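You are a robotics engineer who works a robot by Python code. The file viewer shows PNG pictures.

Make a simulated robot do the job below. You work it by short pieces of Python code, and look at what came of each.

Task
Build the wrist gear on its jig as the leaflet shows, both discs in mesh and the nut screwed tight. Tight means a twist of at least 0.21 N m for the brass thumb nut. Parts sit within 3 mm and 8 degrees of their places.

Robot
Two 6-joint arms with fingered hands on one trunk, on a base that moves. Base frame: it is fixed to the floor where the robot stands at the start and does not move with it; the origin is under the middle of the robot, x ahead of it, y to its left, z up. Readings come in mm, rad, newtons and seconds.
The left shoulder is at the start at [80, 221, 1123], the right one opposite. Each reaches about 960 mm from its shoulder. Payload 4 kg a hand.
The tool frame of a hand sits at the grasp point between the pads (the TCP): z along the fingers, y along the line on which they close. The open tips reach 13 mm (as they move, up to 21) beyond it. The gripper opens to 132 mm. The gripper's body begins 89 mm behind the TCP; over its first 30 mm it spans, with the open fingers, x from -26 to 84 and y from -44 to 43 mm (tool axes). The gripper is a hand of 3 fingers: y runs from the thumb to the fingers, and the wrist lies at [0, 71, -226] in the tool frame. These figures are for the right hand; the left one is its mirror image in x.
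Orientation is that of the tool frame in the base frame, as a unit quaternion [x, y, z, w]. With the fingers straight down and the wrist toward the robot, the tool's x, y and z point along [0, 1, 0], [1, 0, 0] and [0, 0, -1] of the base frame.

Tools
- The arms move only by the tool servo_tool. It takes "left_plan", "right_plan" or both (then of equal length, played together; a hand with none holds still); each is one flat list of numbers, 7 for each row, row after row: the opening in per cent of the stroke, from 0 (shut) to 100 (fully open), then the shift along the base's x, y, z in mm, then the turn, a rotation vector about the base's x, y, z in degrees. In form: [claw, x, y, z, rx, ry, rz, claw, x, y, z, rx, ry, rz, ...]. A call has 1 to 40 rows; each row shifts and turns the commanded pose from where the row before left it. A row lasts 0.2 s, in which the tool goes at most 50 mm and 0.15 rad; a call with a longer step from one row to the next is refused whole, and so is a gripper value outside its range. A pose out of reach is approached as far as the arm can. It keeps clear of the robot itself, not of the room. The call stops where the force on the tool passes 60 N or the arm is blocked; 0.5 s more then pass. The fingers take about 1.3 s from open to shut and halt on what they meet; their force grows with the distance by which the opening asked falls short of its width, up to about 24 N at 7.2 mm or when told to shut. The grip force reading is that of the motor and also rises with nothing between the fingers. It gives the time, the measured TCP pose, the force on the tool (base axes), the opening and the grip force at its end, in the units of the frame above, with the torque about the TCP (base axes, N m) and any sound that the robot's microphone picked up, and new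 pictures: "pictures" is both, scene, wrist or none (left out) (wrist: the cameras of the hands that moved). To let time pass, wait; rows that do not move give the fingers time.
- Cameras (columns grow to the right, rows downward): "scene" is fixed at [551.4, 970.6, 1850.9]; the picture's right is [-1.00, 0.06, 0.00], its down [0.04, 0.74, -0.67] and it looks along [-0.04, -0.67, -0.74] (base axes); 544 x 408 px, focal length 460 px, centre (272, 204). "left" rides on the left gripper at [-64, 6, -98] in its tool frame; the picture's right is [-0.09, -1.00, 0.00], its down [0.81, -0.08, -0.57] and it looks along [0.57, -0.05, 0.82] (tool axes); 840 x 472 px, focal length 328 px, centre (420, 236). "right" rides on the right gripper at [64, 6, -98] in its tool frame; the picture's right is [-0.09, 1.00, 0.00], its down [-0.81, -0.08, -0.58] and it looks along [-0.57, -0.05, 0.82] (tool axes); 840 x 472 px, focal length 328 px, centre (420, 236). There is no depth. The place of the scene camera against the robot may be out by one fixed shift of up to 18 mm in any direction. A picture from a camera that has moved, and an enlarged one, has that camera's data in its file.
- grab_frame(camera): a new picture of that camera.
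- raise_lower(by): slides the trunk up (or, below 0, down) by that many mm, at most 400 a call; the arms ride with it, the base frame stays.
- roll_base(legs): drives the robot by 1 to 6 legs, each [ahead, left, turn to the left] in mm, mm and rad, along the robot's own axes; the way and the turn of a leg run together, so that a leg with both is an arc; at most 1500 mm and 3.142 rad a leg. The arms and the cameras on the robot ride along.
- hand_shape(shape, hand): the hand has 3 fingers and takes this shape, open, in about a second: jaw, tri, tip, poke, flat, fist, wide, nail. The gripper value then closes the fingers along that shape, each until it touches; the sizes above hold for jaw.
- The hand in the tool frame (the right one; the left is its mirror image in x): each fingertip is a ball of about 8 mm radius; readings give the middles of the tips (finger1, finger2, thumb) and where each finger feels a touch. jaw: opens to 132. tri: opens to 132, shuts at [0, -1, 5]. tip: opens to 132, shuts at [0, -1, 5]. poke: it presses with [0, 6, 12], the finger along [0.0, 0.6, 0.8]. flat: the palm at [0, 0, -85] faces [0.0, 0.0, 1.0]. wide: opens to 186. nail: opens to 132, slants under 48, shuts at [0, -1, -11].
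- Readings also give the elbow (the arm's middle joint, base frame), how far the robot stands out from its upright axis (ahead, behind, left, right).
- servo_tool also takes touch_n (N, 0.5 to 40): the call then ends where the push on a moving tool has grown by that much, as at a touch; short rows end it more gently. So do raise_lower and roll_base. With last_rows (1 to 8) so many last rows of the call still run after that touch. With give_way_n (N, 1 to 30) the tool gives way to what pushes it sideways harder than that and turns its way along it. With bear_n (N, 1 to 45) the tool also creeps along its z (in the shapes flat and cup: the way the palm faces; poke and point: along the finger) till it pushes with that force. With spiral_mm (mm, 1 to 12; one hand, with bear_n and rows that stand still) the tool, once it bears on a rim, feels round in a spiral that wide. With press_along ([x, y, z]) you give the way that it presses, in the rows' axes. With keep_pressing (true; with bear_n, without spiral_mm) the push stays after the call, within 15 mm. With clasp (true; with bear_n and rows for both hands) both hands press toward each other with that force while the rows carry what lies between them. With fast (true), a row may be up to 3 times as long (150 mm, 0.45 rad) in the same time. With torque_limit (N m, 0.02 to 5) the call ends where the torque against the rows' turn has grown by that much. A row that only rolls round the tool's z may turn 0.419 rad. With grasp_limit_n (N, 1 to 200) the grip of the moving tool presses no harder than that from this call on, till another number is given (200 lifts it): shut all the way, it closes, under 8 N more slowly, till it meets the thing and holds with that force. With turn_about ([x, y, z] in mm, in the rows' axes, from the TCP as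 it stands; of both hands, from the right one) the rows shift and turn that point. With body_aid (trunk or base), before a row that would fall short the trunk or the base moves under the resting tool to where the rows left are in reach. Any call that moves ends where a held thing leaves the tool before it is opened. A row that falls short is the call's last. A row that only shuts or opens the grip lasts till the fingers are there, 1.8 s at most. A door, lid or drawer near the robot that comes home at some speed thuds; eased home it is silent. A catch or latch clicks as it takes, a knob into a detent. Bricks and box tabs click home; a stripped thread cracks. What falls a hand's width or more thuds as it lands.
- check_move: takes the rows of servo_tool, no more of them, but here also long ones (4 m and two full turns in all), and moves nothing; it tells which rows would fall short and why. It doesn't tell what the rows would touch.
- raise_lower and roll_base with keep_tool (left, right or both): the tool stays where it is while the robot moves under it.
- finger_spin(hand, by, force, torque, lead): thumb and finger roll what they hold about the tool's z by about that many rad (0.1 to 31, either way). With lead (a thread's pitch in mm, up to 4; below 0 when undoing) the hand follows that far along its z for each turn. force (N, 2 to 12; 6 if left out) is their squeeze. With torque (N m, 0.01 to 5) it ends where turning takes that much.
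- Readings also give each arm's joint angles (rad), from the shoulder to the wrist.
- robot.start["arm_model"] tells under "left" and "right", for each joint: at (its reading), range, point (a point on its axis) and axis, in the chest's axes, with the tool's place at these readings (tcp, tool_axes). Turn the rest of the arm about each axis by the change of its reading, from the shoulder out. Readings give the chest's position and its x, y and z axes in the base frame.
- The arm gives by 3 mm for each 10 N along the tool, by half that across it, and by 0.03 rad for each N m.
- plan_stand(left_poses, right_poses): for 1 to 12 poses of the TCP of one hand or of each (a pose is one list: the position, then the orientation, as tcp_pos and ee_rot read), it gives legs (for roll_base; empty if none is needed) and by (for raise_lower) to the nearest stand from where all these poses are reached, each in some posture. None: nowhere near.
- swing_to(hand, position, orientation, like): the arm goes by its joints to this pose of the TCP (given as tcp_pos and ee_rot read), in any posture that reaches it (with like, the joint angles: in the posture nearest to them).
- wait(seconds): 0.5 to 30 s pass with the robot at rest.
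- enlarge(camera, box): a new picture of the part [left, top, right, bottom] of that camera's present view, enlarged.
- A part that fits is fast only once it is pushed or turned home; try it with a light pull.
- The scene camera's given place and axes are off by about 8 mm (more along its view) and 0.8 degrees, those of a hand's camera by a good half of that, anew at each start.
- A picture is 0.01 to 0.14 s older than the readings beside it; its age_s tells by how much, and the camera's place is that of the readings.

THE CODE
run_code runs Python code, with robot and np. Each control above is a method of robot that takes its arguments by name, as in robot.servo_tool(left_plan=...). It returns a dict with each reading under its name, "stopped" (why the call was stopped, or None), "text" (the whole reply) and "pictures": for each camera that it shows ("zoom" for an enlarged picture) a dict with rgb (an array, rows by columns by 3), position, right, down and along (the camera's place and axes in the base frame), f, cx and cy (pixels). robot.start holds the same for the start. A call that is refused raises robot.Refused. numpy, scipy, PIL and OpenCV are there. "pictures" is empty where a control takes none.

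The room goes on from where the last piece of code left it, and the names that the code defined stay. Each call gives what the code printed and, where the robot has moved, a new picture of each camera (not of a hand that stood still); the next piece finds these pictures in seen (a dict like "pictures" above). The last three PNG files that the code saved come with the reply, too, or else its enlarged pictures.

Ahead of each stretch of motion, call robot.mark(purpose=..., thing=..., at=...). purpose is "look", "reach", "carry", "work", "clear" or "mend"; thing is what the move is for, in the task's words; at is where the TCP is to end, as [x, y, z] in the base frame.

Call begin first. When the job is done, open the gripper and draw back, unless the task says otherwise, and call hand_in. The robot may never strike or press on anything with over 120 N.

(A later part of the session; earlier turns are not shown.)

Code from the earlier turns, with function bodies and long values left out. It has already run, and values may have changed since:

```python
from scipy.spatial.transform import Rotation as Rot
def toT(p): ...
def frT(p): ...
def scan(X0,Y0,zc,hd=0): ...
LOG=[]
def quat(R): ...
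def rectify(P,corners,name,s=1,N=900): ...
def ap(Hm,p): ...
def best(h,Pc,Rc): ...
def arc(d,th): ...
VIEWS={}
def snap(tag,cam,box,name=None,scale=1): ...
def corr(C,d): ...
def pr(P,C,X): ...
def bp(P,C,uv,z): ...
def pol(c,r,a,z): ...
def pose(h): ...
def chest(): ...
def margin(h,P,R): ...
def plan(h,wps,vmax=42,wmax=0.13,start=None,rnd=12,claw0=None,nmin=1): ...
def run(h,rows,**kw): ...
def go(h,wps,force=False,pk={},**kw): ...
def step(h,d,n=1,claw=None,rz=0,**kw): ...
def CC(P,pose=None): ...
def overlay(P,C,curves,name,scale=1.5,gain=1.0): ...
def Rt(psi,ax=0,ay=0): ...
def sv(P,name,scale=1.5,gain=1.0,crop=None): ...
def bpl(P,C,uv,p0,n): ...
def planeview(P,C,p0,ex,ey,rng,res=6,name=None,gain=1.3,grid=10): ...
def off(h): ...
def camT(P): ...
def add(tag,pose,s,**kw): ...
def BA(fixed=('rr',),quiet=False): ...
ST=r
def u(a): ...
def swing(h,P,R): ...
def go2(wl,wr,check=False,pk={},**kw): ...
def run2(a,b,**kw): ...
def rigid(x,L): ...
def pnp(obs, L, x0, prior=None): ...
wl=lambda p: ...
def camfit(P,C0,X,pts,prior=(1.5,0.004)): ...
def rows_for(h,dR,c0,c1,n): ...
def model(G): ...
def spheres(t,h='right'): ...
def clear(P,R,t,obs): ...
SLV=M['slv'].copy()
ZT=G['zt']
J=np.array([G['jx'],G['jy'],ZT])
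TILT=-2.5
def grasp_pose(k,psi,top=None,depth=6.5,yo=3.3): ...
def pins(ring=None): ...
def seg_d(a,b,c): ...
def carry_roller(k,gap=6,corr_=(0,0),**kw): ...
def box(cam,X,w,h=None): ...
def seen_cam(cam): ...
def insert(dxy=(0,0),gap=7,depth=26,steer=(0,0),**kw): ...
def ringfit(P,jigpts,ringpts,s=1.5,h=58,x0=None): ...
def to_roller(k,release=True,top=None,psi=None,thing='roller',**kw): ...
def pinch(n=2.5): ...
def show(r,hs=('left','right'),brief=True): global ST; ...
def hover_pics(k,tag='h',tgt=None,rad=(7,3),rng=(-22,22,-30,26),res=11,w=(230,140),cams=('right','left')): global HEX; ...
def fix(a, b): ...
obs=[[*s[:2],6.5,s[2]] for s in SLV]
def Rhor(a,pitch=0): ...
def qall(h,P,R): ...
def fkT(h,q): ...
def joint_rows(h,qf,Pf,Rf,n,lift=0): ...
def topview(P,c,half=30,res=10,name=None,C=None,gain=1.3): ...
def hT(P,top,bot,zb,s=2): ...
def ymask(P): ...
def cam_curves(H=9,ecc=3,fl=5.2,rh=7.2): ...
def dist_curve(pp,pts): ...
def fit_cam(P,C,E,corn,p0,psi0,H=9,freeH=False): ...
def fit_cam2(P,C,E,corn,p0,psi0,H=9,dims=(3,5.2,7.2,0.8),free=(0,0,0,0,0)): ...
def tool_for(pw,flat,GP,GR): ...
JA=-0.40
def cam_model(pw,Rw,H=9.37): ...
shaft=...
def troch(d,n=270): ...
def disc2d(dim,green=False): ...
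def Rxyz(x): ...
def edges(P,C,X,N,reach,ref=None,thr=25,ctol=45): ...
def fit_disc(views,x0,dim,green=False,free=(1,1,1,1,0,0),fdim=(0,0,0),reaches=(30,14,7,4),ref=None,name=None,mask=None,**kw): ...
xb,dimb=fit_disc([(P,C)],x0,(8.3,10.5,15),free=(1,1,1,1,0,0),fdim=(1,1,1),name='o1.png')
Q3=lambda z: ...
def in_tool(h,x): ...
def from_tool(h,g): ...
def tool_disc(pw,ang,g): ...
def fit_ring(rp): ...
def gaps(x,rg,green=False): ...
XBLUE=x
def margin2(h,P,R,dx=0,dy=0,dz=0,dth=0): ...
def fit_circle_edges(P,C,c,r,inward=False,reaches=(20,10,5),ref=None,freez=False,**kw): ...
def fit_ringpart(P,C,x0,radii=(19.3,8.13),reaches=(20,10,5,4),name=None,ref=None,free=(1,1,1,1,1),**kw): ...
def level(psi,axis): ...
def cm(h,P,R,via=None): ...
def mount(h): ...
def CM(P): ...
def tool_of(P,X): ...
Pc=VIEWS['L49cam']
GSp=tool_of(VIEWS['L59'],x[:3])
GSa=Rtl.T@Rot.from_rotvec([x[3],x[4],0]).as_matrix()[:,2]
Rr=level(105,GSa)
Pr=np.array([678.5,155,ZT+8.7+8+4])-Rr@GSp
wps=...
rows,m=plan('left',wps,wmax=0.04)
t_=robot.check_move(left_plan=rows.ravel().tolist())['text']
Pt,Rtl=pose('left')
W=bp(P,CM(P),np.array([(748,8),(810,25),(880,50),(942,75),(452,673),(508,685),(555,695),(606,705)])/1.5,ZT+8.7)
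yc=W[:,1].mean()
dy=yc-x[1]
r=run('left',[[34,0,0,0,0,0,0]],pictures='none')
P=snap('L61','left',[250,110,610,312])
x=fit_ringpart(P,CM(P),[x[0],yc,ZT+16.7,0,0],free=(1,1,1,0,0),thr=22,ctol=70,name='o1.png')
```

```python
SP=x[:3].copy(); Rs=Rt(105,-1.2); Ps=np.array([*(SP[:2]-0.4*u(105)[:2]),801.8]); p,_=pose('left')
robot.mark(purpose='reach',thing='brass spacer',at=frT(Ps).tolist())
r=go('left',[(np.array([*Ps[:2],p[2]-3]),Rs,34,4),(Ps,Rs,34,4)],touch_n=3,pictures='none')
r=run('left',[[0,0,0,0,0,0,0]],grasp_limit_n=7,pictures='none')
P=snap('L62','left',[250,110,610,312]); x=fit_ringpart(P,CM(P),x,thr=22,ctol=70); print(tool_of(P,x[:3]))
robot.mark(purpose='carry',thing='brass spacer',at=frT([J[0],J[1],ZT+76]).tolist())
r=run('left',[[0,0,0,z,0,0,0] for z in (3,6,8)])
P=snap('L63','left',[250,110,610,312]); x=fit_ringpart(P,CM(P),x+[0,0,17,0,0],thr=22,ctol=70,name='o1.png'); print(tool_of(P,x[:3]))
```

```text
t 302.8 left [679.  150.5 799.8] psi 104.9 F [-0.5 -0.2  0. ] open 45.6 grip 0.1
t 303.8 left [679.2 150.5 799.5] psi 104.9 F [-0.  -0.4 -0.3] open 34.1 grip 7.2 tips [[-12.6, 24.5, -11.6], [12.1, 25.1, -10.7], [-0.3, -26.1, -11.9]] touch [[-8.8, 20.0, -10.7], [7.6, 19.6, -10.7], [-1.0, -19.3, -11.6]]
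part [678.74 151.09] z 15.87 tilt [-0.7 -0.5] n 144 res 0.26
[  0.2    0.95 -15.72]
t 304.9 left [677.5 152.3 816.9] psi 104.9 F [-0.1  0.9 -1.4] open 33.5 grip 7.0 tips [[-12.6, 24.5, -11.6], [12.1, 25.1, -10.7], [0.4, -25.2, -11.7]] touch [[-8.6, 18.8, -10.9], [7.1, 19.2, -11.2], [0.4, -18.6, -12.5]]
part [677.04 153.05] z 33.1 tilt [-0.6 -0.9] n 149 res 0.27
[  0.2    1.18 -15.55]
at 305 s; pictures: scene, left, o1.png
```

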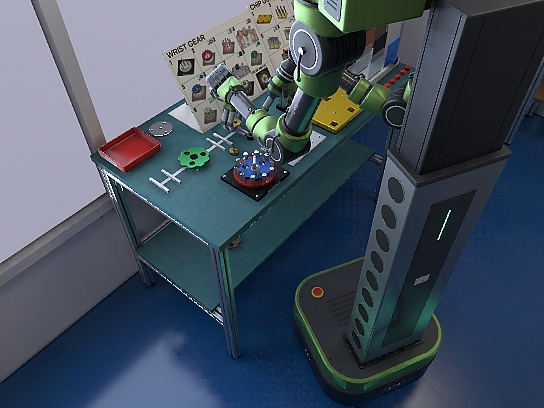

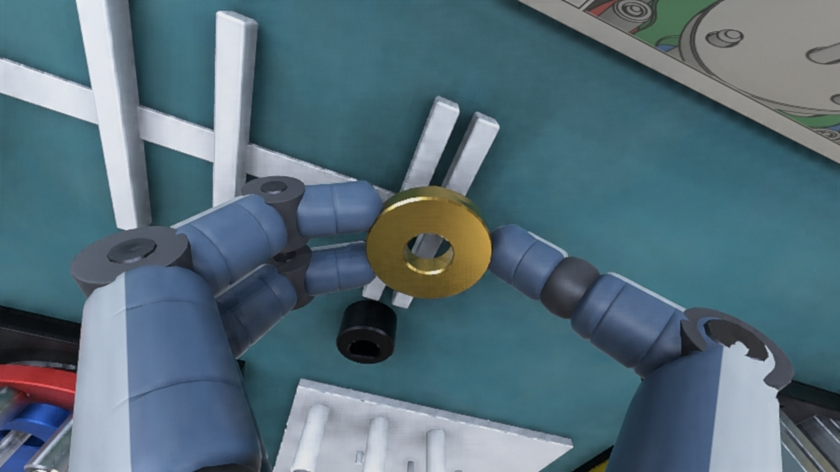

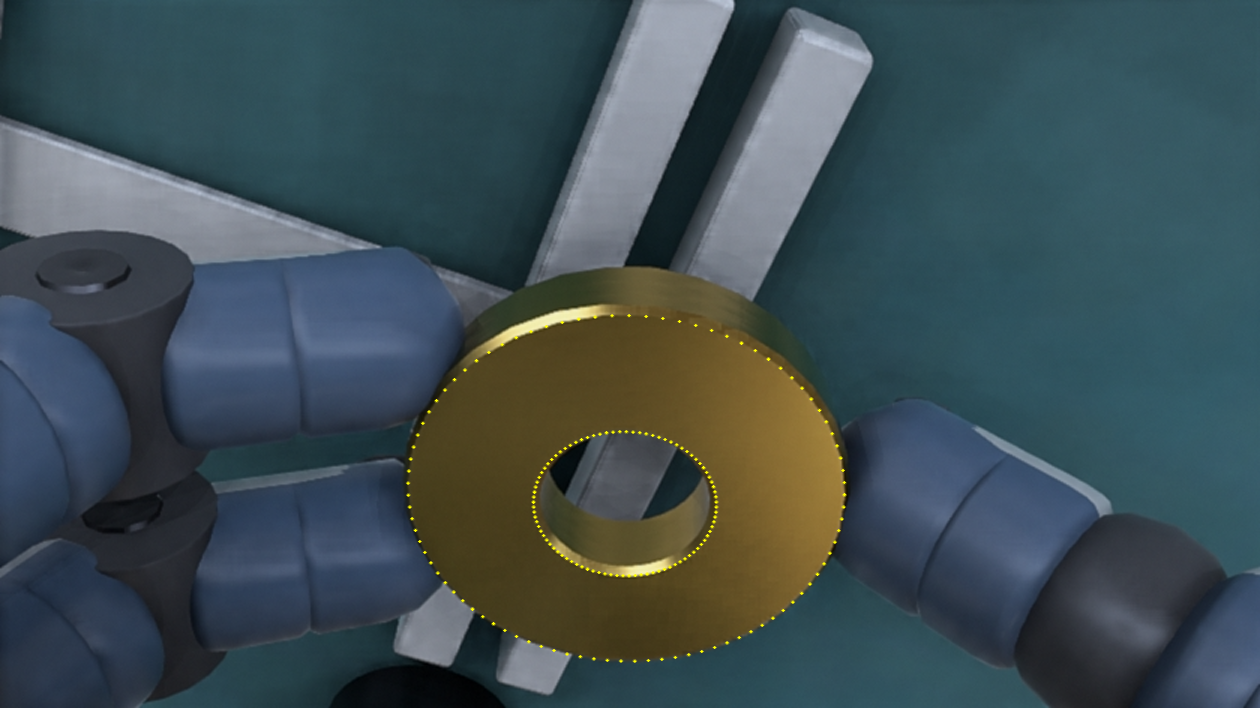

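```python
Pt,Rtl=pose('left'); GSp=tool_of(VIEWS['L63'],x[:3]); GSa=Rtl.T@Rot.from_rotvec([x[3],x[4],0]).as_matrix()[:,2]
Rh=level(105.5,GSa); Ph=np.array([J[0],J[1],ZT+88.6+8+4])-Rh@GSp
wps=[(Pt+[-12,22,28],None,0,22),(np.array([610,262,ZT+88]),Rh,0,34),(np.array([*(Ph[:2]+[22,-2]),ZT+99]),Rh,0,34),(np.array([*Ph[:2],ZT+97]),Rh,0,18),(Ph,Rh,0,8)]
rows,m=plan('left',wps); print(len(rows),m,Ph); t_=robot.check_move(left_plan=rows.ravel().tolist())['text']; print(t_[:150]); assert t_.startswith('every')
robot.mark(purpose='carry',thing='brass spacer',at=frT(Ph-[0,0,15]).tolist())
r=run('left',rows)
Pt,Rtl=pose('left'); P=snap('L64','left',[230,60,630,285]); x=fit_ringpart(P,CM(P),np.r_[Pt+Rtl@GSp,0,0],thr=22,ctol=70); print(tool_of(P,x[:3]),x[:3]-J)
t=np.arange(0,360,6); overlay(P,CM(P),[np.r_[pol(x,19.3,t,x[2]),pol(x,8.1,t,x[2])]]+shaft,'o1.png')
P=snap('R64','right',[220,350,420,462]); overlay(P,CM(P),[np.r_[pol(x,19.3,t,x[2]),pol(x,8.1,t,x[2])]]+shaft,'o2.png')
```

```text
13 0.17534010974643444 [463.09 294.13 884.39]
every row is in reach
left fingertips at the last pose, as now bent (base frame): [[561.0, -90.0, 897.0], [540.0, -78.0, 897.0], [527.0, -128.0, 896.0
t 308.0 left [464.3 293.9 885.6] psi 105.5 F [ 0.9 -0.1 -1.4] open 33.1 grip 7.0 tips [[-12.6, 24.5, -11.6], [11.4, 24.1, -10.5], [0.4, -25.2, -11.7]] touch [[-8.3, 18.5, -10.7], [8.0, 19.3, -10.3], [-0.2, -18.9, -12.7]]
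part [465.15 294.79] z 99.21 tilt [0.  0.5] n 154 res 0.27
[ -0.85   1.06 -12.97] [ 2.32  0.04 99.21]
at 308 s; pictures: scene, left, o1.png, o2.png
```

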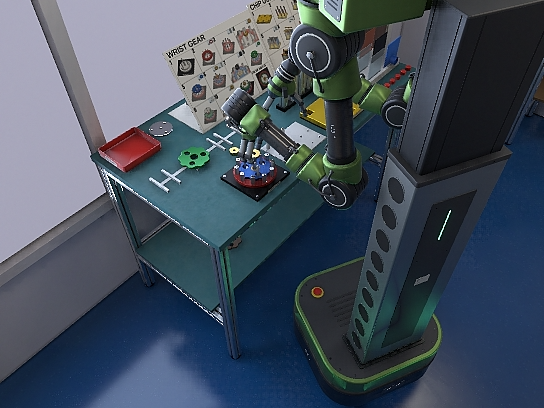

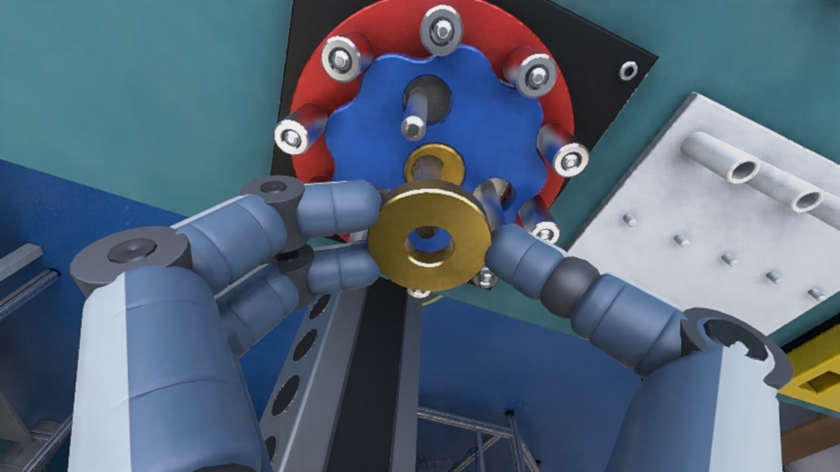

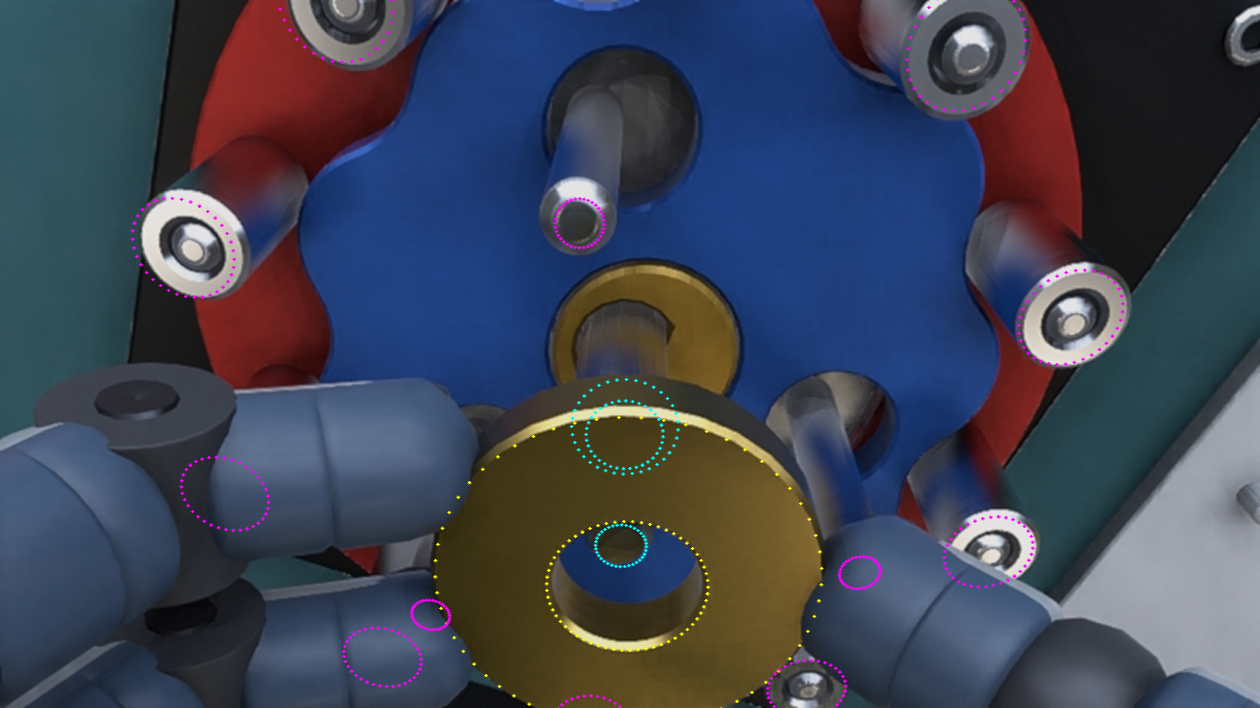

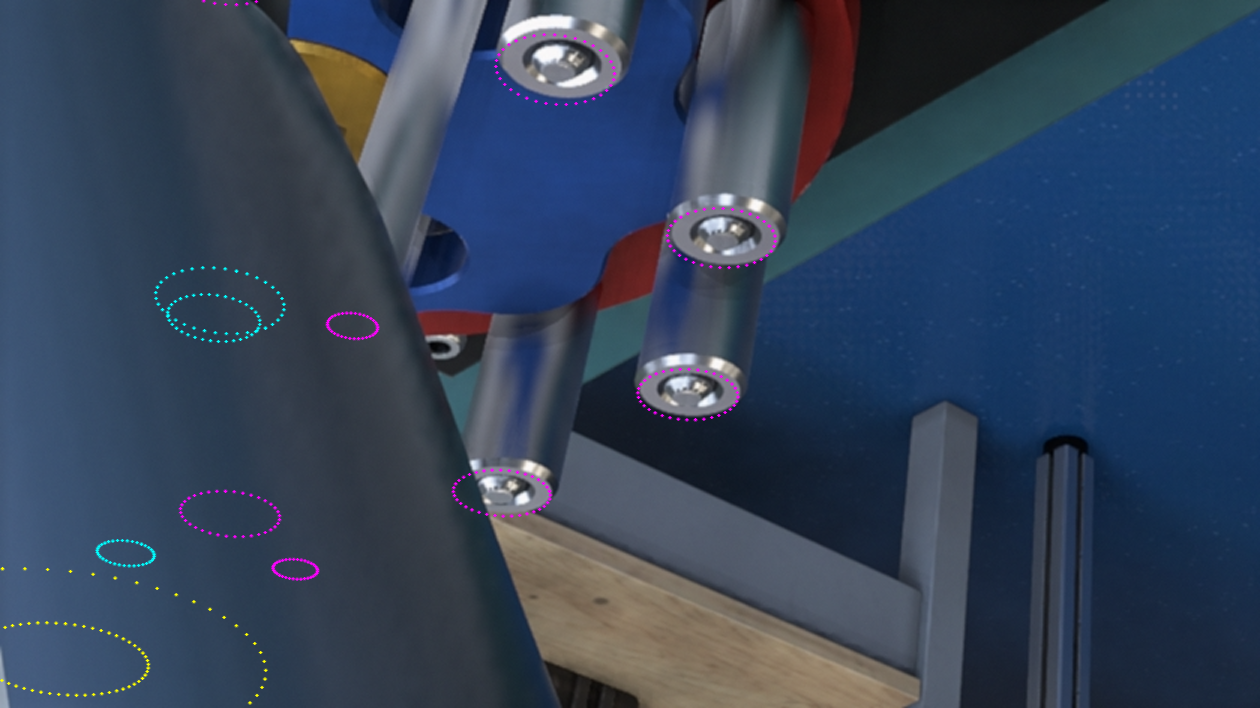

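```python
rows=[[0,*frT([-1.7,0,-1.5]),0,0,0],[0,*frT([-0.6,0,-3]),0,0,0],[0,0,0,-4,0,0,0],[0,0,0,-3.5,0,0,0],[0,0,0,-2,0,0,0]]
r=run('left',rows,touch_n=3)
Pt,Rtl=pose('left'); P=snap('L65','left',[230,90,630,315]); x=fit_ringpart(P,CM(P),x+[-2.3,0,-14,0,0],thr=22,ctol=70); print(tool_of(P,x[:3]),x[:3]-J)
t=np.arange(0,360,6); overlay(P,CM(P),[np.r_[pol(x,19.3,t,x[2]),pol(x,8.1,t,x[2])]]+shaft,'o1.png')
```

```text
t 309.3 left [462.2 294.4 873.5] psi 105.5 F [1.4 1.6 2.4] open 33.1 grip 6.9 tips [[-12.6, 24.5, -11.6], [11.4, 24.1, -10.5], [0.4, -25.2, -11.7]] touch [[-8.9, 19.0, -11.3], [8.7, 18.9, -11.0], [0.8, -20.9, -9.3]]
part [462.99 295.44] z 87.24 tilt [-0.3  0.4] n 172 res 0.28
[ -0.89   1.15 -13.09] [ 0.16  0.7  87.24]
at 309 s; pictures: scene, left, o1.png
```

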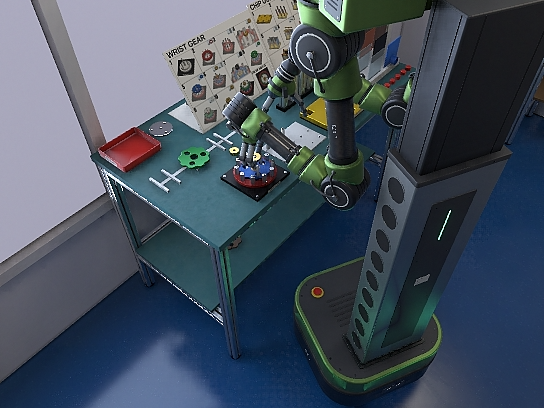

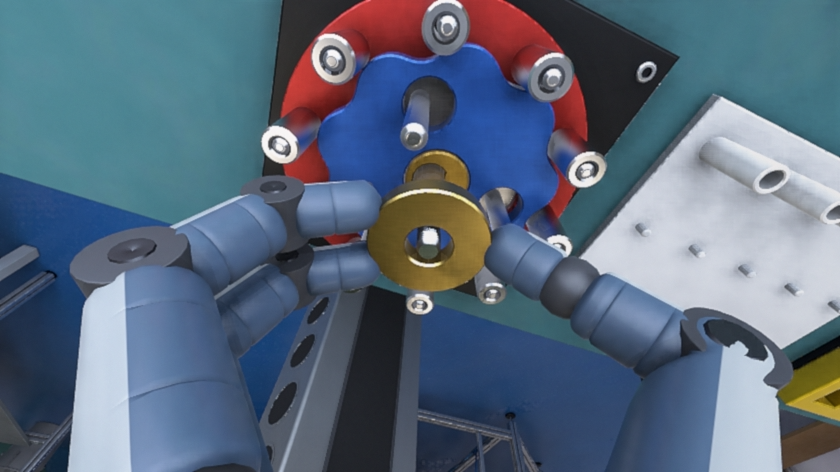

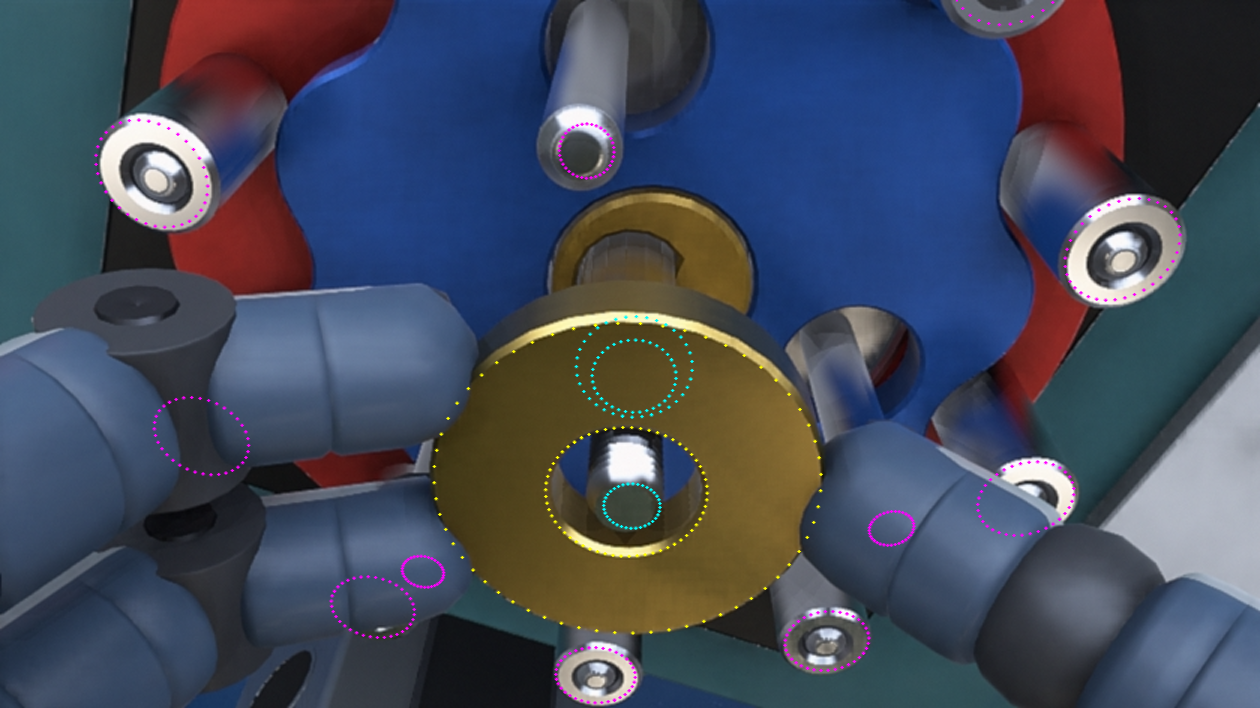

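```python
p,R=pose('left'); Po=np.array([515,495,ZT+100])
print(cm('left',Po,Rt(158),[(p+[0,0,25],R)]),margin('left',Po,Rt(158)))
robot.mark(purpose='clear',thing='brass spacer',at=frT(p+[0,0,25]).tolist())
r=run('left',[[0,*frT([0,-0.3,1.5]),0,0,0],[34,0,0,0,0,0,0],[34,0,0,3,0,0,0],[34,0,0,8,0,0,0]])
P=snap('L66','left',[230,30,630,255]); x=fit_ringpart(P,CM(P),[J[0],J[1],ZT+47,0,0],thr=22,ctol=70,reaches=(14,8,4),name='o1.png'); print(x[:3]-J)
```

```text
every row is in reach (array([ 1.13, -0.13,  0.  ,  2.19,  0.59, -1.63,  2.29]), np.float64(0.3725483613530518))
t 311.5 left [462.1 292.8 883.8] psi 105.6 F [-0.6 -0.3 -0.1] open 45.1 grip 0.0
part [464.24 294.97] z 49.76 tilt [ 1.2 -2.8] n 156 res 0.73
[ 1.42  0.22 49.76]
at 312 s; pictures: scene, left, o1.png
```

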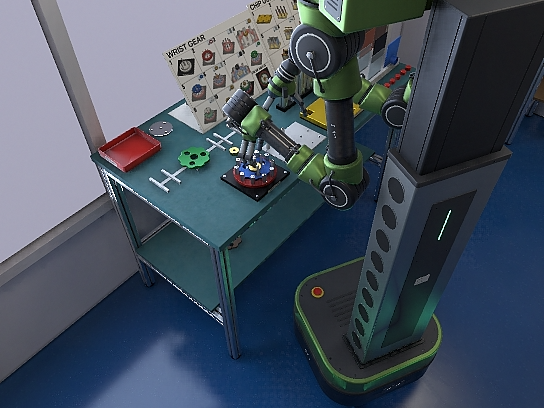

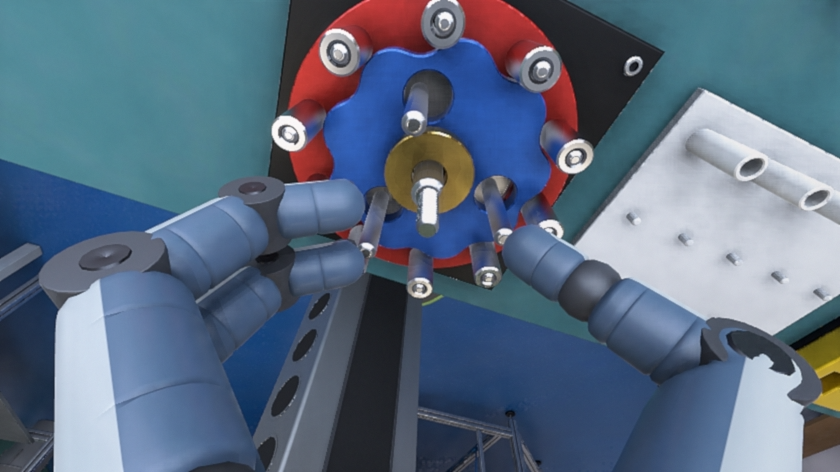

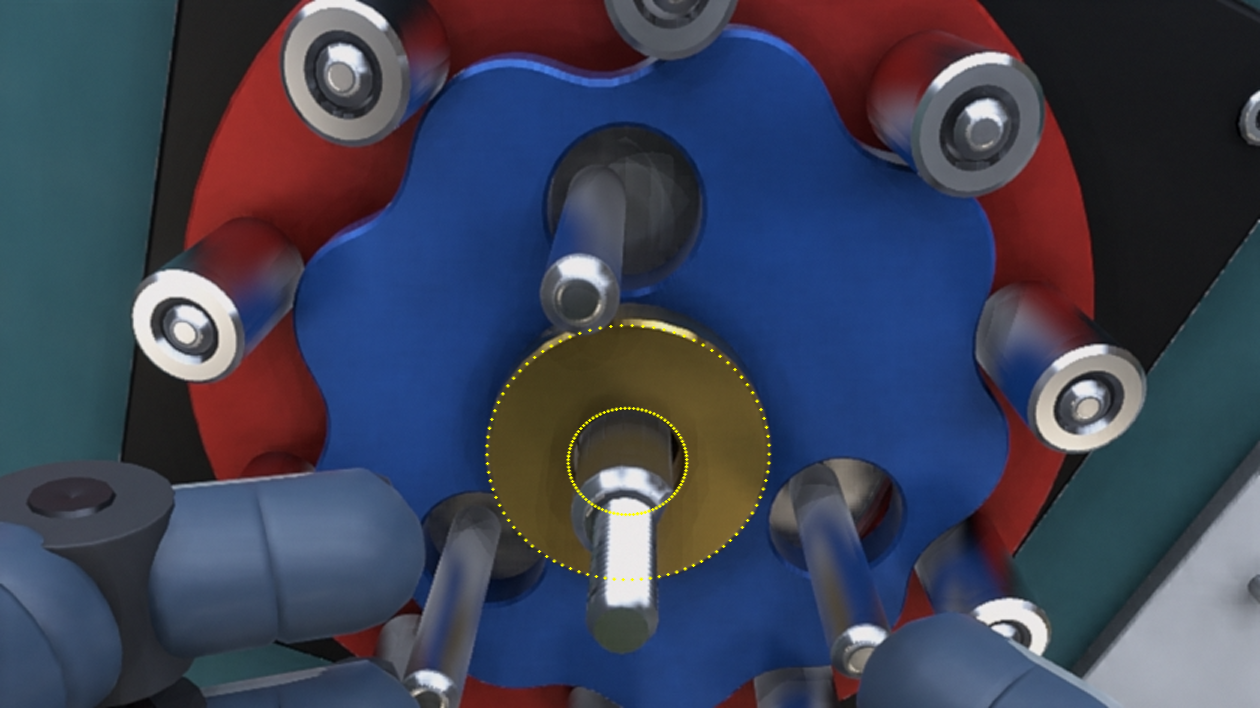

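```python
P=VIEWS['L66']; C=CM(P); xB,_=fit_disc([(P,C)],XBLUE,dimb,free=(1,1,0,1,0,0),reaches=(10,6,4))
tops=bp(P,C,np.array([(579,298),(862,658)])/1.5,ZT+76.7); print(tops-pol(J,32,np.array([30,270])+JA,ZT+76.7), bp(P,C,np.array([(623,622)])/1.5,ZT+88.6)-J)
off=(tops-pol(J,32,np.array([30,270])+JA,ZT+76.7)).mean(0)
OP=pol(J,32,np.array([30,150,270])+JA,ZT+76.7)
for k in range(3):
    d=pol(xB,32,xB[3]-120+120*k,0)[0][:2]-(OP[k]+off)[:2]; print(k,d,np.linalg.norm(d))
for l in LOG:
    if 60<l['time']<194 and l.get('right_touch') and l['right_grasp_force']>1.5 and l['right_opening']<20: print(l['time'],l['right_opening'],l['right_grasp_force'],l['right_fingertips'],l['right_touch'])
P=snap('R66','right',[290,100,470,260],'o1.png',1.5)
```

```text
disc [463.42 291.67] z 38.93 ang 147.65 tilt [0.05 0.28] dim [ 8.23 10.71 15.01] n 295 med res 1.09
[[ 0.09 -0.2   0.  ]
 [ 0.16  0.34  0.  ]] [[ 1.17  0.03 88.6 ]]
0 [ 0.99 -4.11] 4.223744251675311
1 [ 1.04 -2.22] 2.445729158160869
2 [-0.62 -3.12] 3.182971444596362
69.4 3.5 2.8 [[12.1, 10.1, 5.6], [-12.0, 10.9, 5.6], [-0.8, -11.9, 3.9]] [[5.5, 6.7, 4.7], [-6.8, 7.1, 5.6], [-0.6, -3.1, 4.0]]
71.6 3.5 2.9 [[12.1, 10.1, 5.6], [-12.0, 10.9, 5.6], [-0.8, -11.9, 3.9]] [[5.9, 7.1, 4.7], [-6.3, 6.7, 5.0], [-1.4, -2.5, 5.7]]
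74.1 3.6 2.8 [[12.0, 10.4, 5.0], [-12.0, 10.9, 5.6], [-0.8, -11.9, 3.9]] [[5.4, 6.9, 4.6], [-7.2, 7.1, 5.3], [-0.3, -3.1, 5.3]]
74.6 3.6 2.4 [[12.0, 10.4, 5.0], [-12.5, 11.0, 4.5], [-0.8, -11.9, 3.9]] [[5.7, 5.9, 4.6], [-6.0, 6.6, 5.3], [-0.7, -3.7, 4.5]]
80.5 1.3 2.0 [[12.4, 11.2, 4.5], [-12.1, 11.0, 6.4], [-0.5, -9.8, 3.9]] [[6.0, 7.9, 5.3], [-5.8, 6.8, 5.9], [0.4, -3.3, 6.3]]
83.5 1.9 2.7 [[12.4, 11.2, 4.5], [-12.1, 11.0, 6.4], [0.2, -10.4, 4.1]] [[5.4, 8.5, 4.8], [-6.1, 8.3, 6.0], [-0.4, -2.1, 5.5]]
86.0 1.9 2.2 [[12.4, 11.2, 4.5], [-12.1, 11.0, 6.4], [0.2, -10.4, 4.1]] [[6.0, 8.6, 4.7], [-6.6, 8.2, 5.2], [-0.1, -3.0, 5.6]]
91.2 3.4 3.4 [[11.5, 11.3, 5.0], [-11.9, 10.1, 6.6], [-0.2, -10.7, 3.8]] [[4.9, 7.6, 5.0], [-5.8, 6.2, 6.1], [-0.2, -4.8, 5.5]]
94.5 3.4 2.3 [[12.7, 9.9, 5.1], [-11.9, 10.1, 6.6], [-0.2, -10.7, 3.8]] [[5.6, 8.4, 4.8], [-5.8, 6.7, 4.8], [-0.2, -3.4, 5.1]]
96.9 3.2 2.4 [[12.7, 9.9, 5.1], [-11.9, 10.1, 6.6], [-0.2, -10.7, 3.8]] [[5.8, 8.6, 5.1], [-5.8, 7.1, 6.3], [-0.1, -3.2, 4.5]]
102.7 4.0 2.8 [[11.8, 12.2, 5.2], [-11.9, 8.8, 5.4], [0.0, -11.6, 3.8]] [[6.0, 7.6, 4.6], [-6.5, 5.8, 4.8], [1.2, -3.3, 4.8]]
105.8 4.0 2.8 [[11.8, 12.2, 5.2], [-11.9, 8.8, 5.4], [0.0, -11.6, 3.8]] [[5.9, 7.9, 4.9], [-6.0, 6.5, 5.5], [1.2, -3.4, 5.2]]
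107.9 4.0 2.3 [[11.8, 12.2, 5.2], [-11.9, 8.8, 5.4], [0.3, -10.4, 4.0]] [[5.7, 8.3, 4.8], [-5.3, 6.3, 5.4], [0.5, -2.6, 5.0]]
114.0 3.3 2.8 [[12.4, 10.6, 4.3], [-11.7, 9.2, 5.8], [-0.7, -11.0, 4.6]] [[6.6, 7.5, 4.8], [-6.6, 6.0, 5.3], [0.4, -3.4, 5.5]]
116.3 2.2 2.6 [[12.3, 10.2, 6.3], [-11.7, 9.2, 5.8], [-0.7, -11.0, 4.6]] [[7.0, 6.3, 5.7], [-6.0, 6.0, 5.0], [1.1, -4.7, 5.3]]
118.8 2.2 2.5 [[12.3, 10.2, 6.3], [-12.0, 7.9, 4.5], [0.3, -10.9, 3.3]] [[7.4, 5.8, 5.1], [-5.9, 4.7, 5.5], [0.8, -5.0, 4.6]]
124.4 2.8 2.1 [[12.2, 10.0, 4.5], [-11.8, 10.9, 5.4], [0.0, -11.6, 4.6]] [[6.1, 6.7, 4.9], [-5.5, 8.0, 4.5], [0.1, -3.1, 5.2]]
127.0 2.6 2.9 [[12.2, 10.0, 4.5], [-11.8, 10.9, 5.4], [0.0, -11.6, 4.6]] [[6.4, 6.9, 5.5], [-6.4, 8.5, 5.3], [0.3, -2.7, 4.6]]
129.5 2.6 2.3 [[12.2, 10.0, 4.5], [-11.8, 10.9, 5.4], [0.0, -11.6, 4.6]] [[5.6, 7.3, 4.9], [-6.0, 7.9, 5.3], [-0.3, -3.0, 5.5]]
135.0 2.3 2.3 [[12.6, 10.0, 4.7], [-12.0, 9.5, 6.4], [0.7, -10.9, 3.5]] [[5.4, 7.5, 5.2], [-6.1, 6.4, 5.9], [-0.8, -3.8, 5.0]]
137.6 1.8 2.0 [[12.6, 10.0, 4.7], [-12.0, 9.5, 6.4], [0.7, -10.9, 3.5]] [[5.6, 6.6, 4.4], [-6.0, 7.1, 6.4], [-1.0, -4.2, 4.3]]
140.1 1.8 1.9 [[12.6, 10.0, 4.7], [-12.0, 9.5, 6.4], [-0.1, -10.9, 4.5]] [[6.4, 7.8, 4.5], [-6.1, 6.0, 6.0], [-1.4, -3.6, 5.3]]
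145.3 4.6 2.4 [[12.4, 10.0, 4.8], [-11.8, 9.6, 5.8], [0.2, -11.1, 4.1]] [[6.7, 6.3, 4.7], [-5.9, 6.3, 4.7], [-0.4, -4.0, 3.8]]
148.5 4.5 2.8 [[12.4, 10.0, 4.8], [-11.8, 9.6, 5.8], [0.0, -11.8, 4.1]] [[5.4, 6.1, 5.5], [-6.1, 6.3, 4.9], [0.3, -3.6, 4.3]]
151.0 4.5 2.8 [[12.3, 9.5, 4.5], [-12.1, 9.7, 5.6], [0.0, -11.8, 4.1]] [[6.3, 6.2, 4.9], [-5.6, 6.4, 5.5], [0.5, -4.5, 3.8]]
157.1 2.5 2.5 [[12.1, 8.9, 5.6], [-12.2, 10.2, 6.0], [-0.3, -12.0, 4.0]] [[6.2, 6.3, 4.9], [-6.0, 5.4, 6.3], [0.1, -4.8, 4.8]]
164.1 3.1 4.2 [[11.6, 11.1, 5.6], [-12.2, 11.3, 5.0], [0.0, -10.2, 4.1]] [[5.5, 6.6, 5.1], [-5.8, 6.5, 5.1], [-0.1, -3.5, 4.9]]
168.0 2.8 4.2 [[11.8, 9.4, 4.9], [-12.2, 11.3, 5.0], [0.0, -10.2, 4.1]] [[6.2, 6.7, 5.1], [-5.3, 6.3, 4.7], [0.0, -3.3, 5.3]]
170.5 2.8 4.1 [[11.8, 9.4, 4.9], [-12.2, 11.3, 5.0], [0.0, -10.2, 4.1]] [[5.4, 6.8, 5.0], [-6.6, 7.2, 5.4], [-0.4, -2.8, 5.0]]
181.3 18.3 3.7 [[12.2, 21.2, 6.2], [-11.8, 7.1, 5.2], [0.3, -21.6, 4.2]] [[9.2, 14.7, 7.1], [-4.3, 5.6, 6.7], [-0.4, -21.2, 10.9]]
185.4 16.3 4.2 [[11.9, 17.2, 3.5], [-11.8, 5.6, 4.1], [0.1, -19.3, 2.9]] [[7.1, 15.0, 11.5], None, [1.0, -12.1, 5.0]]
186.6 15.5 4.0 [[12.0, 16.7, 5.4], [-12.6, 4.2, 3.5], [0.2, -17.6, 3.2]] [[7.6, 16.1, 12.6], None, [1.5, -12.1, 4.9]]
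at 312 s; pictures: o1.png
```

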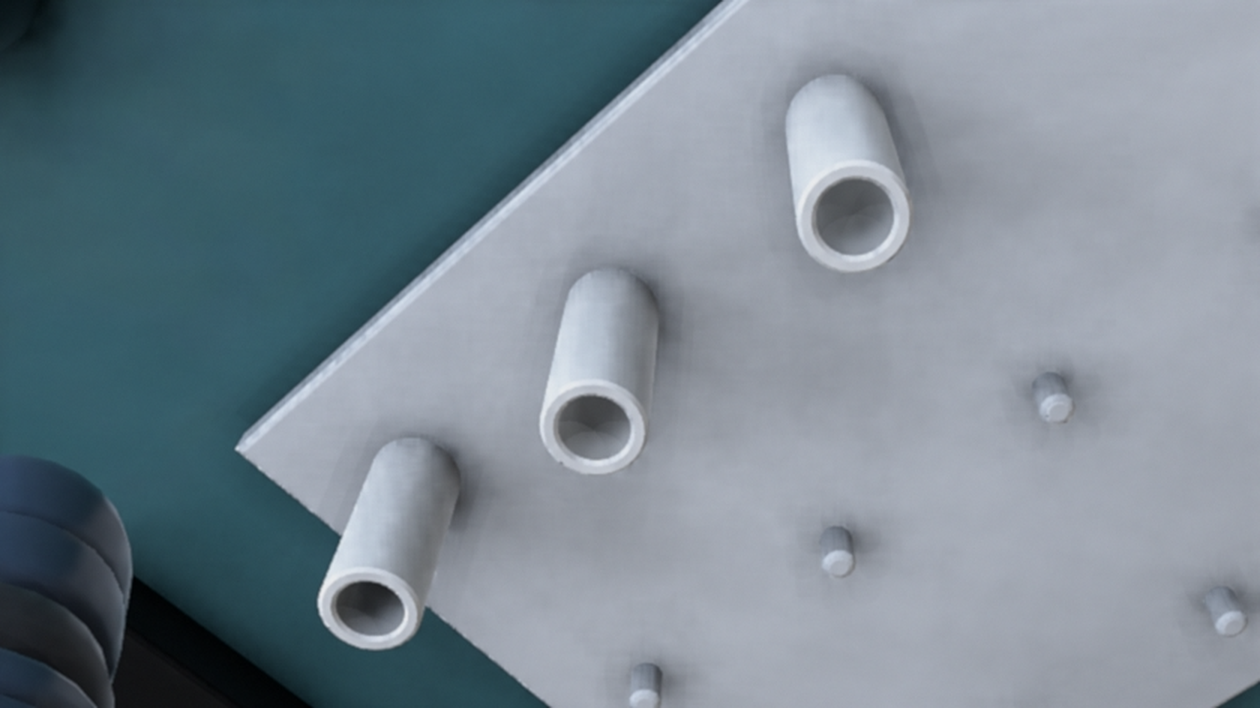

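```python
P=VIEWS['R66']; C=CM(P); W=bp(P,C,np.array([(854,216),(594,427),(368,608)])/1.5,ZT+40.7); print(W-SLV)
for c in W:
    fit_circle_edges(P,C,c,6.0,reaches=(5,4),thr=14)
print('base',bp(P,C,np.array([(835,122),(612,312),(415,478)])/1.5,ZT+4.7)-W)
RING=np.array([J[0]-0.3,J[1],16.8])
def obs(k):
    o=[[*p_[:2],7,ZT+58] for p_ in pins()]+[[J[0],J[1],4,ZT+88.6],[J[0],J[1],7,ZT+63],[J[0],J[1],20,ZT+47.4]]
    for j in range(3):
        if j!=k: o+=[[*OP[j][:2],4,ZT+76.7],[*OP[j][:2],6.5,ZT+66]]
    return o
for k in range(3):
    print('pin',k)
    for zb in (66,63,60):
        out=[]
        for ps in range(220,306,5):
            R=Rt(ps,TILT); Pp=np.array([*OP[k][:2],ZT+zb])-R@[0,3.7,4.6]
            out.append(round(min(clear(Pp,R,10.5,obs(k)),clear(Pp,R,16,obs(k))),1))
        print(zb,np.array(out))
print([(ps,round(float(min(margin('right',[*OP[k][:2],ZT+z],Rt(ps,TILT))[1] for k in range(3) for z in (65,125))),2)) for ps in range(220,306,5)])
```

```text
[[0.69 0.19 0.03]
 [0.46 0.18 0.03]
 [0.46 0.44 0.03]]
circle [516.38  84.87] r 4.19 n 19 res 0.09
Traceback (most recent call last):
  File "code150", line 3, in <module>
    fit_circle_edges(P,C,c,6.0,reaches=(5,4),thr=14)
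    ~~~~~~~~~~~~~~~~^^^^^^^^^^^^^^^^^^^^^^^^^^^^^^^^
  File "code129", line 8, in fit_circle_edges
    N=pol((0,0),1,t,0)*(-1 if inward else 1); I,E_,n=edges(P,C,pol(c,r,t,c[2]),N,reach,ref,**kw)
                                                     ~~~~~^^^^^^^^^^^^^^^^^^^^^^^^^^^^^^^^^^^^^^
  File "code112", line 27, in edges
    I=np.array(I); return I,np.array(E_),n[I]
                                         ~^^^
IndexError: arrays used as indices must be of integer (or boolean) type
at 312 s; pictures: none, as the robot has not moved
```

```python
print('outer dia',np.linalg.norm(np.diff(bp(P,C,np.array([(797,216),(911,216)])/1.5,ZT+40.2),axis=0)),'inner',np.linalg.norm(np.diff(bp(P,C,np.array([(815,216),(893,216)])/1.5,ZT+40.2),axis=0)))
print('base',bp(P,C,np.array([(835,122),(612,312),(415,478)])/1.5,ZT+4.7)-W)
SLV=SLV+[0.3,0.15,0]
RING=np.array([J[0]-0.3,J[1],16.8])
def obs(k):
    o=[[*p_[:2],7,ZT+58] for p_ in pins()]+[[J[0],J[1],4,ZT+88.6],[J[0],J[1],7,ZT+63],[J[0],J[1],20,ZT+47.4]]
    for j in range(3):
        if j!=k: o+=[[*OP[j][:2],4,ZT+76.7],[*OP[j][:2],6.5,ZT+66]]
    return o
print(list(range(220,306,5)))
for k in range(3):
    print('pin',k)
    for zb in (66,63,60):
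        out=[]
        for ps in range(220,306,5):
            R=Rt(ps,TILT); Pp=np.array([*OP[k][:2],ZT+zb])-R@[0,3.7,4.6]
            out.append(round(min(clear(Pp,R,10.5,obs(k)),clear(Pp,R,16,obs(k))),1))
        print(zb,' '.join('%.1f'%o for o in out))
print([(ps,round(float(min(margin('right',[*OP[k][:2],ZT+z],Rt(ps,TILT))[1] for k in range(3) for z in (65,125))),2)) for ps in range(220,306,5)])
```

```text
outer dia 12.694851577674973 inner 8.685932945265087
base [[ -0.35  -0.02 -36.  ]
 [ -0.54   0.61 -36.  ]
 [ -0.78   1.14 -36.  ]]
[220, 225, 230, 235, 240, 245, 250, 255, 260, 265, 270, 275, 280, 285, 290, 295, 300, 305]
pin 0
66 -5.6 -8.1 -9.0 -9.0 -8.8 -6.4 -4.1 -2.3 -0.2 0.9 1.3 2.0 2.9 3.1 2.7 2.4 1.8 1.4
63 -6.2 -8.1 -10.2 -10.7 -8.8 -6.4 -4.4 -2.3 -1.7 -1.4 -0.9 -0.0 1.1 1.1 0.7 0.2 -0.6 -1.2
60 -6.6 -9.4 -10.8 -10.8 -8.8 -6.6 -4.5 -3.8 -3.7 -3.4 -2.7 -1.7 -0.3 -0.2 -0.7 -1.4 -2.4 -3.2
pin 1
66 1.0 1.1 1.4 1.8 2.4 2.8 3.2 3.6 2.9 2.1 1.5 0.9 -0.6 -2.6 -4.4 -6.8 -9.0 -9.0
63 -1.7 -1.5 -1.2 -0.6 0.1 0.8 1.2 1.8 1.1 0.1 -0.6 -1.0 -1.2 -2.6 -4.7 -6.8 -9.2 -10.8
60 -3.9 -3.7 -3.2 -2.5 -1.5 -0.6 -0.1 0.5 -0.4 -1.6 -2.5 -3.1 -3.3 -3.1 -4.9 -6.9 -9.3 -10.8
pin 2
66 0.5 0.5 0.6 0.8 1.2 0.3 -2.3 -5.0 -7.6 -10.2 -12.4 -9.8 -7.2 -4.5 -1.9 0.8 0.8 0.6
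63 -2.3 -2.4 -2.2 -2.0 -1.5 -0.8 -2.3 -5.0 -7.6 -10.2 -12.4 -9.8 -7.2 -4.5 -1.9 -1.5 -2.0 -2.3
60 -5.0 -5.1 -4.8 -4.4 -3.6 -2.6 -2.9 -5.0 -7.6 -10.2 -12.4 -9.8 -7.2 -4.5 -2.8 -3.7 -4.4 -4.9
[(220, -0.13), (225, -0.04), (230, 0.06), (235, 0.15), (240, 0.23), (245, 0.32), (250, 0.41), (255, 0.49), (260, 0.48), (265, 0.44), (270, 0.4), (275, 0.36), (280, 0.32), (285, 0.28), (290, 0.24), (295, 0.19), (300, 0.15), (305, 0.1)]
at 312 s; pictures: none, as the robot has not moved
```

```python
SPSI=[283,255,239]
print([(ps,[round(float(margin('right',[*s[:2],ZT+z],Rt(ps,TILT))[1]),2) for s in SLV for z in (38,110)]) for ps in (240,255,270,283)])
Pg,Rg=grasp_pose(0,262,SLV[0],depth=5.5,yo=3.3); p,R=pose('left'); Po=np.array([515,495,ZT+100])
wl=[(p+[0,0,20],None,34,14),(np.array([478,360,ZT+112]),Rt(120),40,30),(Po,Rt(158),86,30)]
wr=[(Pg+[0,0,36],Rg,24,5),(Pg+[0,0,10],Rg,16,9),(Pg,Rg,16,6)]
print(go2(wl,wr,check=True)['text'][:200])
robot.mark(purpose='reach',thing='white sleeve',at=frT(Pg).tolist())
r=go2(wl,wr); print(pose('right')[0]-Pg)
P=snap('L67','left',box('left',np.array([J[0],J[1],ZT+55]),200)); t=np.arange(0,360,6)
overlay(P,CM(P),[np.r_[pol(J,19.3,t,ZT+47.2),pol(J,20,t,ZT+39.9)]]+shaft,'o1.png')
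P=snap('R67','right',[300,130,560,276],'o2.png',1.5)
```

```text
[(240, [0.66, 0.49, 0.68, 0.53, 0.62, 0.53]), (255, [0.53, 0.37, 0.58, 0.42, 0.63, 0.47]), (270, [0.39, 0.24, 0.45, 0.29, 0.5, 0.34]), (283, [0.27, 0.12, 0.33, 0.17, 0.38, 0.23])]
margins 0.16106680927881456 0.39422427932917725 11
every row is in reach
left fingertips at the last pose, as now bent (base frame): [[713.0, 38.0, 910.0], [691.0, 28.0, 910.0], [728.0, -23.0, 911.0]]
right fingertips at the last pose, as now bent (ba
margins 0.16106680927881456 0.39422427932917725 11
t 314.3 left [514.3 495.7 899.9] psi 157.8 F [-0.2  0.9  0.1] open 113.9 grip 0.1
t 314.3 right [515.3  87.1 839. ] psi 262.1 F [ 0.3 -0.  -0.2] open 21.7 grip 0.0
[-1.52 -1.16  0.41]
at 314 s; pictures: scene, right, left, o1.png, o2.png
```

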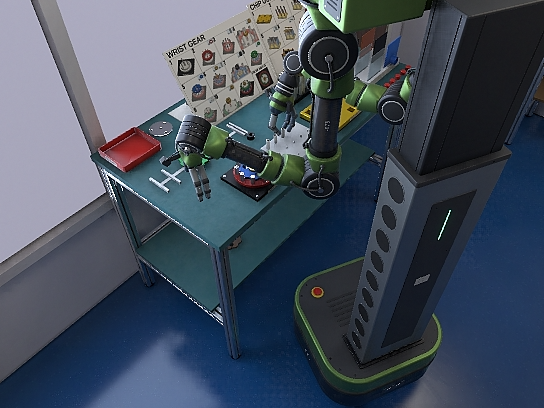

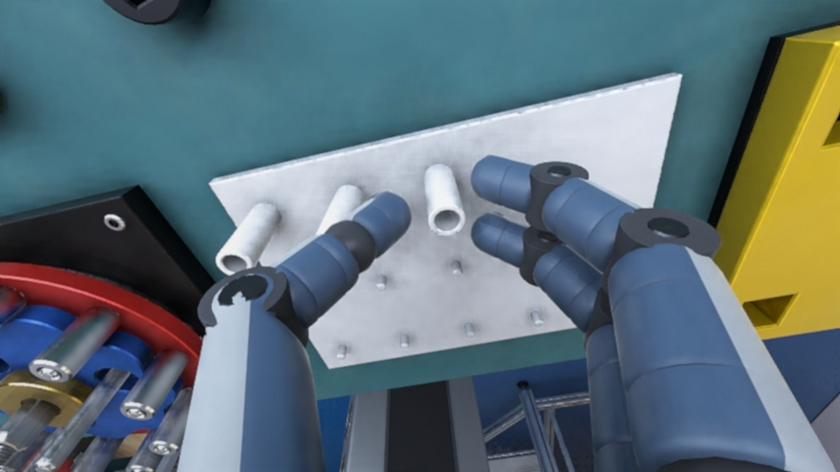

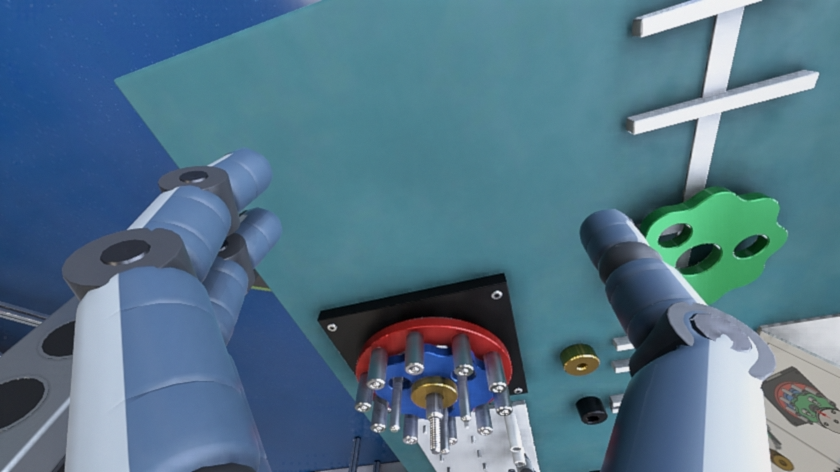

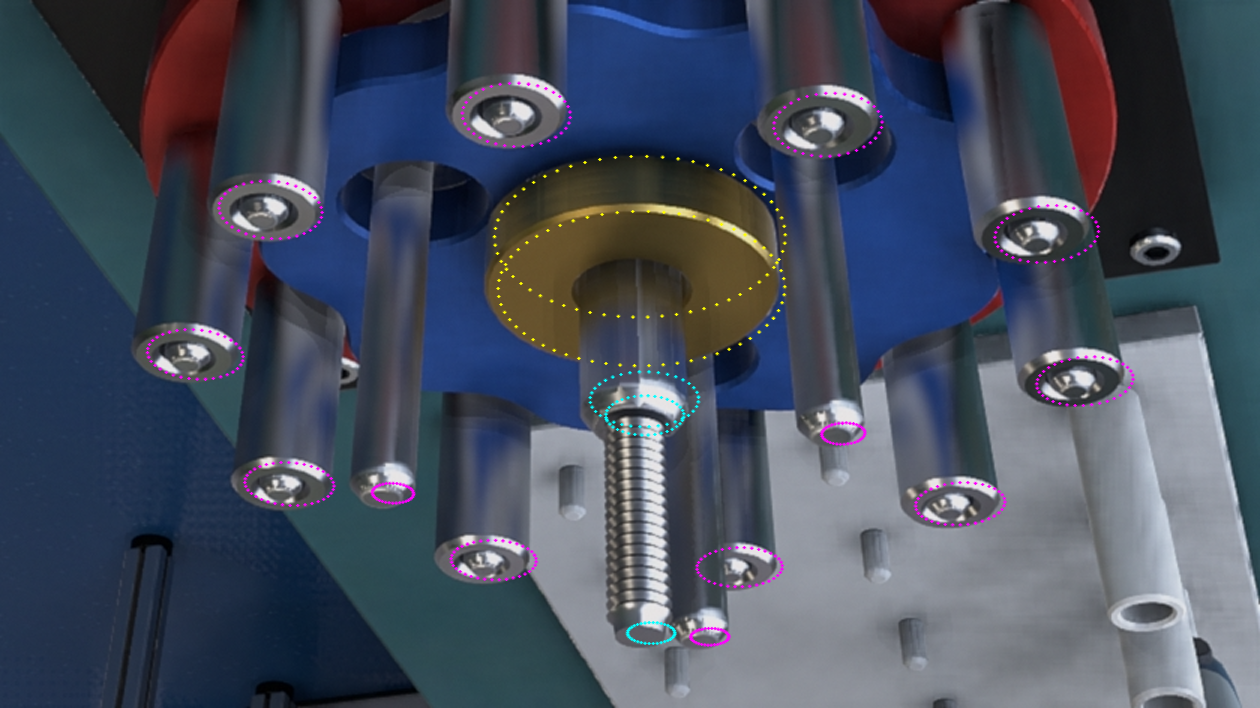

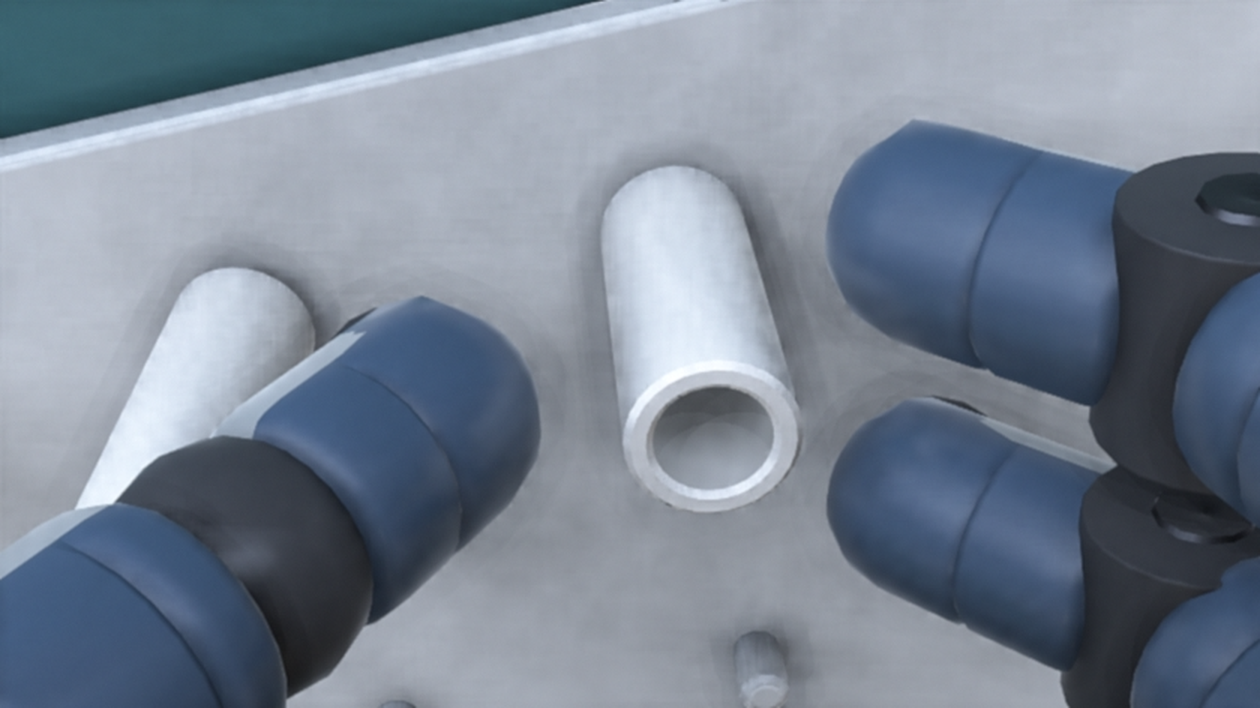

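```python
P=VIEWS['R67']; c=bp(P,CM(P),np.array([(712,437)])/1.5,ZT+40.7)[0]; e=tool_of(P,c); print(c,e)
Pt,Rtl=pose('right'); d=Rtl@np.array([e[0],e[1]-3.5,0])*[1,1,0]; print(d)
if np.linalg.norm(d)>1.2: run('right',[[16,*frT(d),0,0,0]],pictures='none')
r=pinch(3.3)
P=snap('R68','right',[300,130,560,276],'o2.png',1.5)
```

```text
[515.89  84.15 840.07] [ 0.95  2.86 -0.95]
[ 1.03  0.51 -0.  ]
t 315.9 right [516.2  87.5 839.6] psi 262.1 F [ 0.4  0.6 -0.1] open 2.6 grip 3.3 tips [[12.3, 8.9, 5.2], [-12.5, 9.1, 4.9], [0.8, -9.3, 4.8]] touch [[6.2, 6.9, 4.9], [-4.9, 5.4, 5.0], [0.0, -2.5, 5.4]]
at 316 s; pictures: scene, right, o2.png
```

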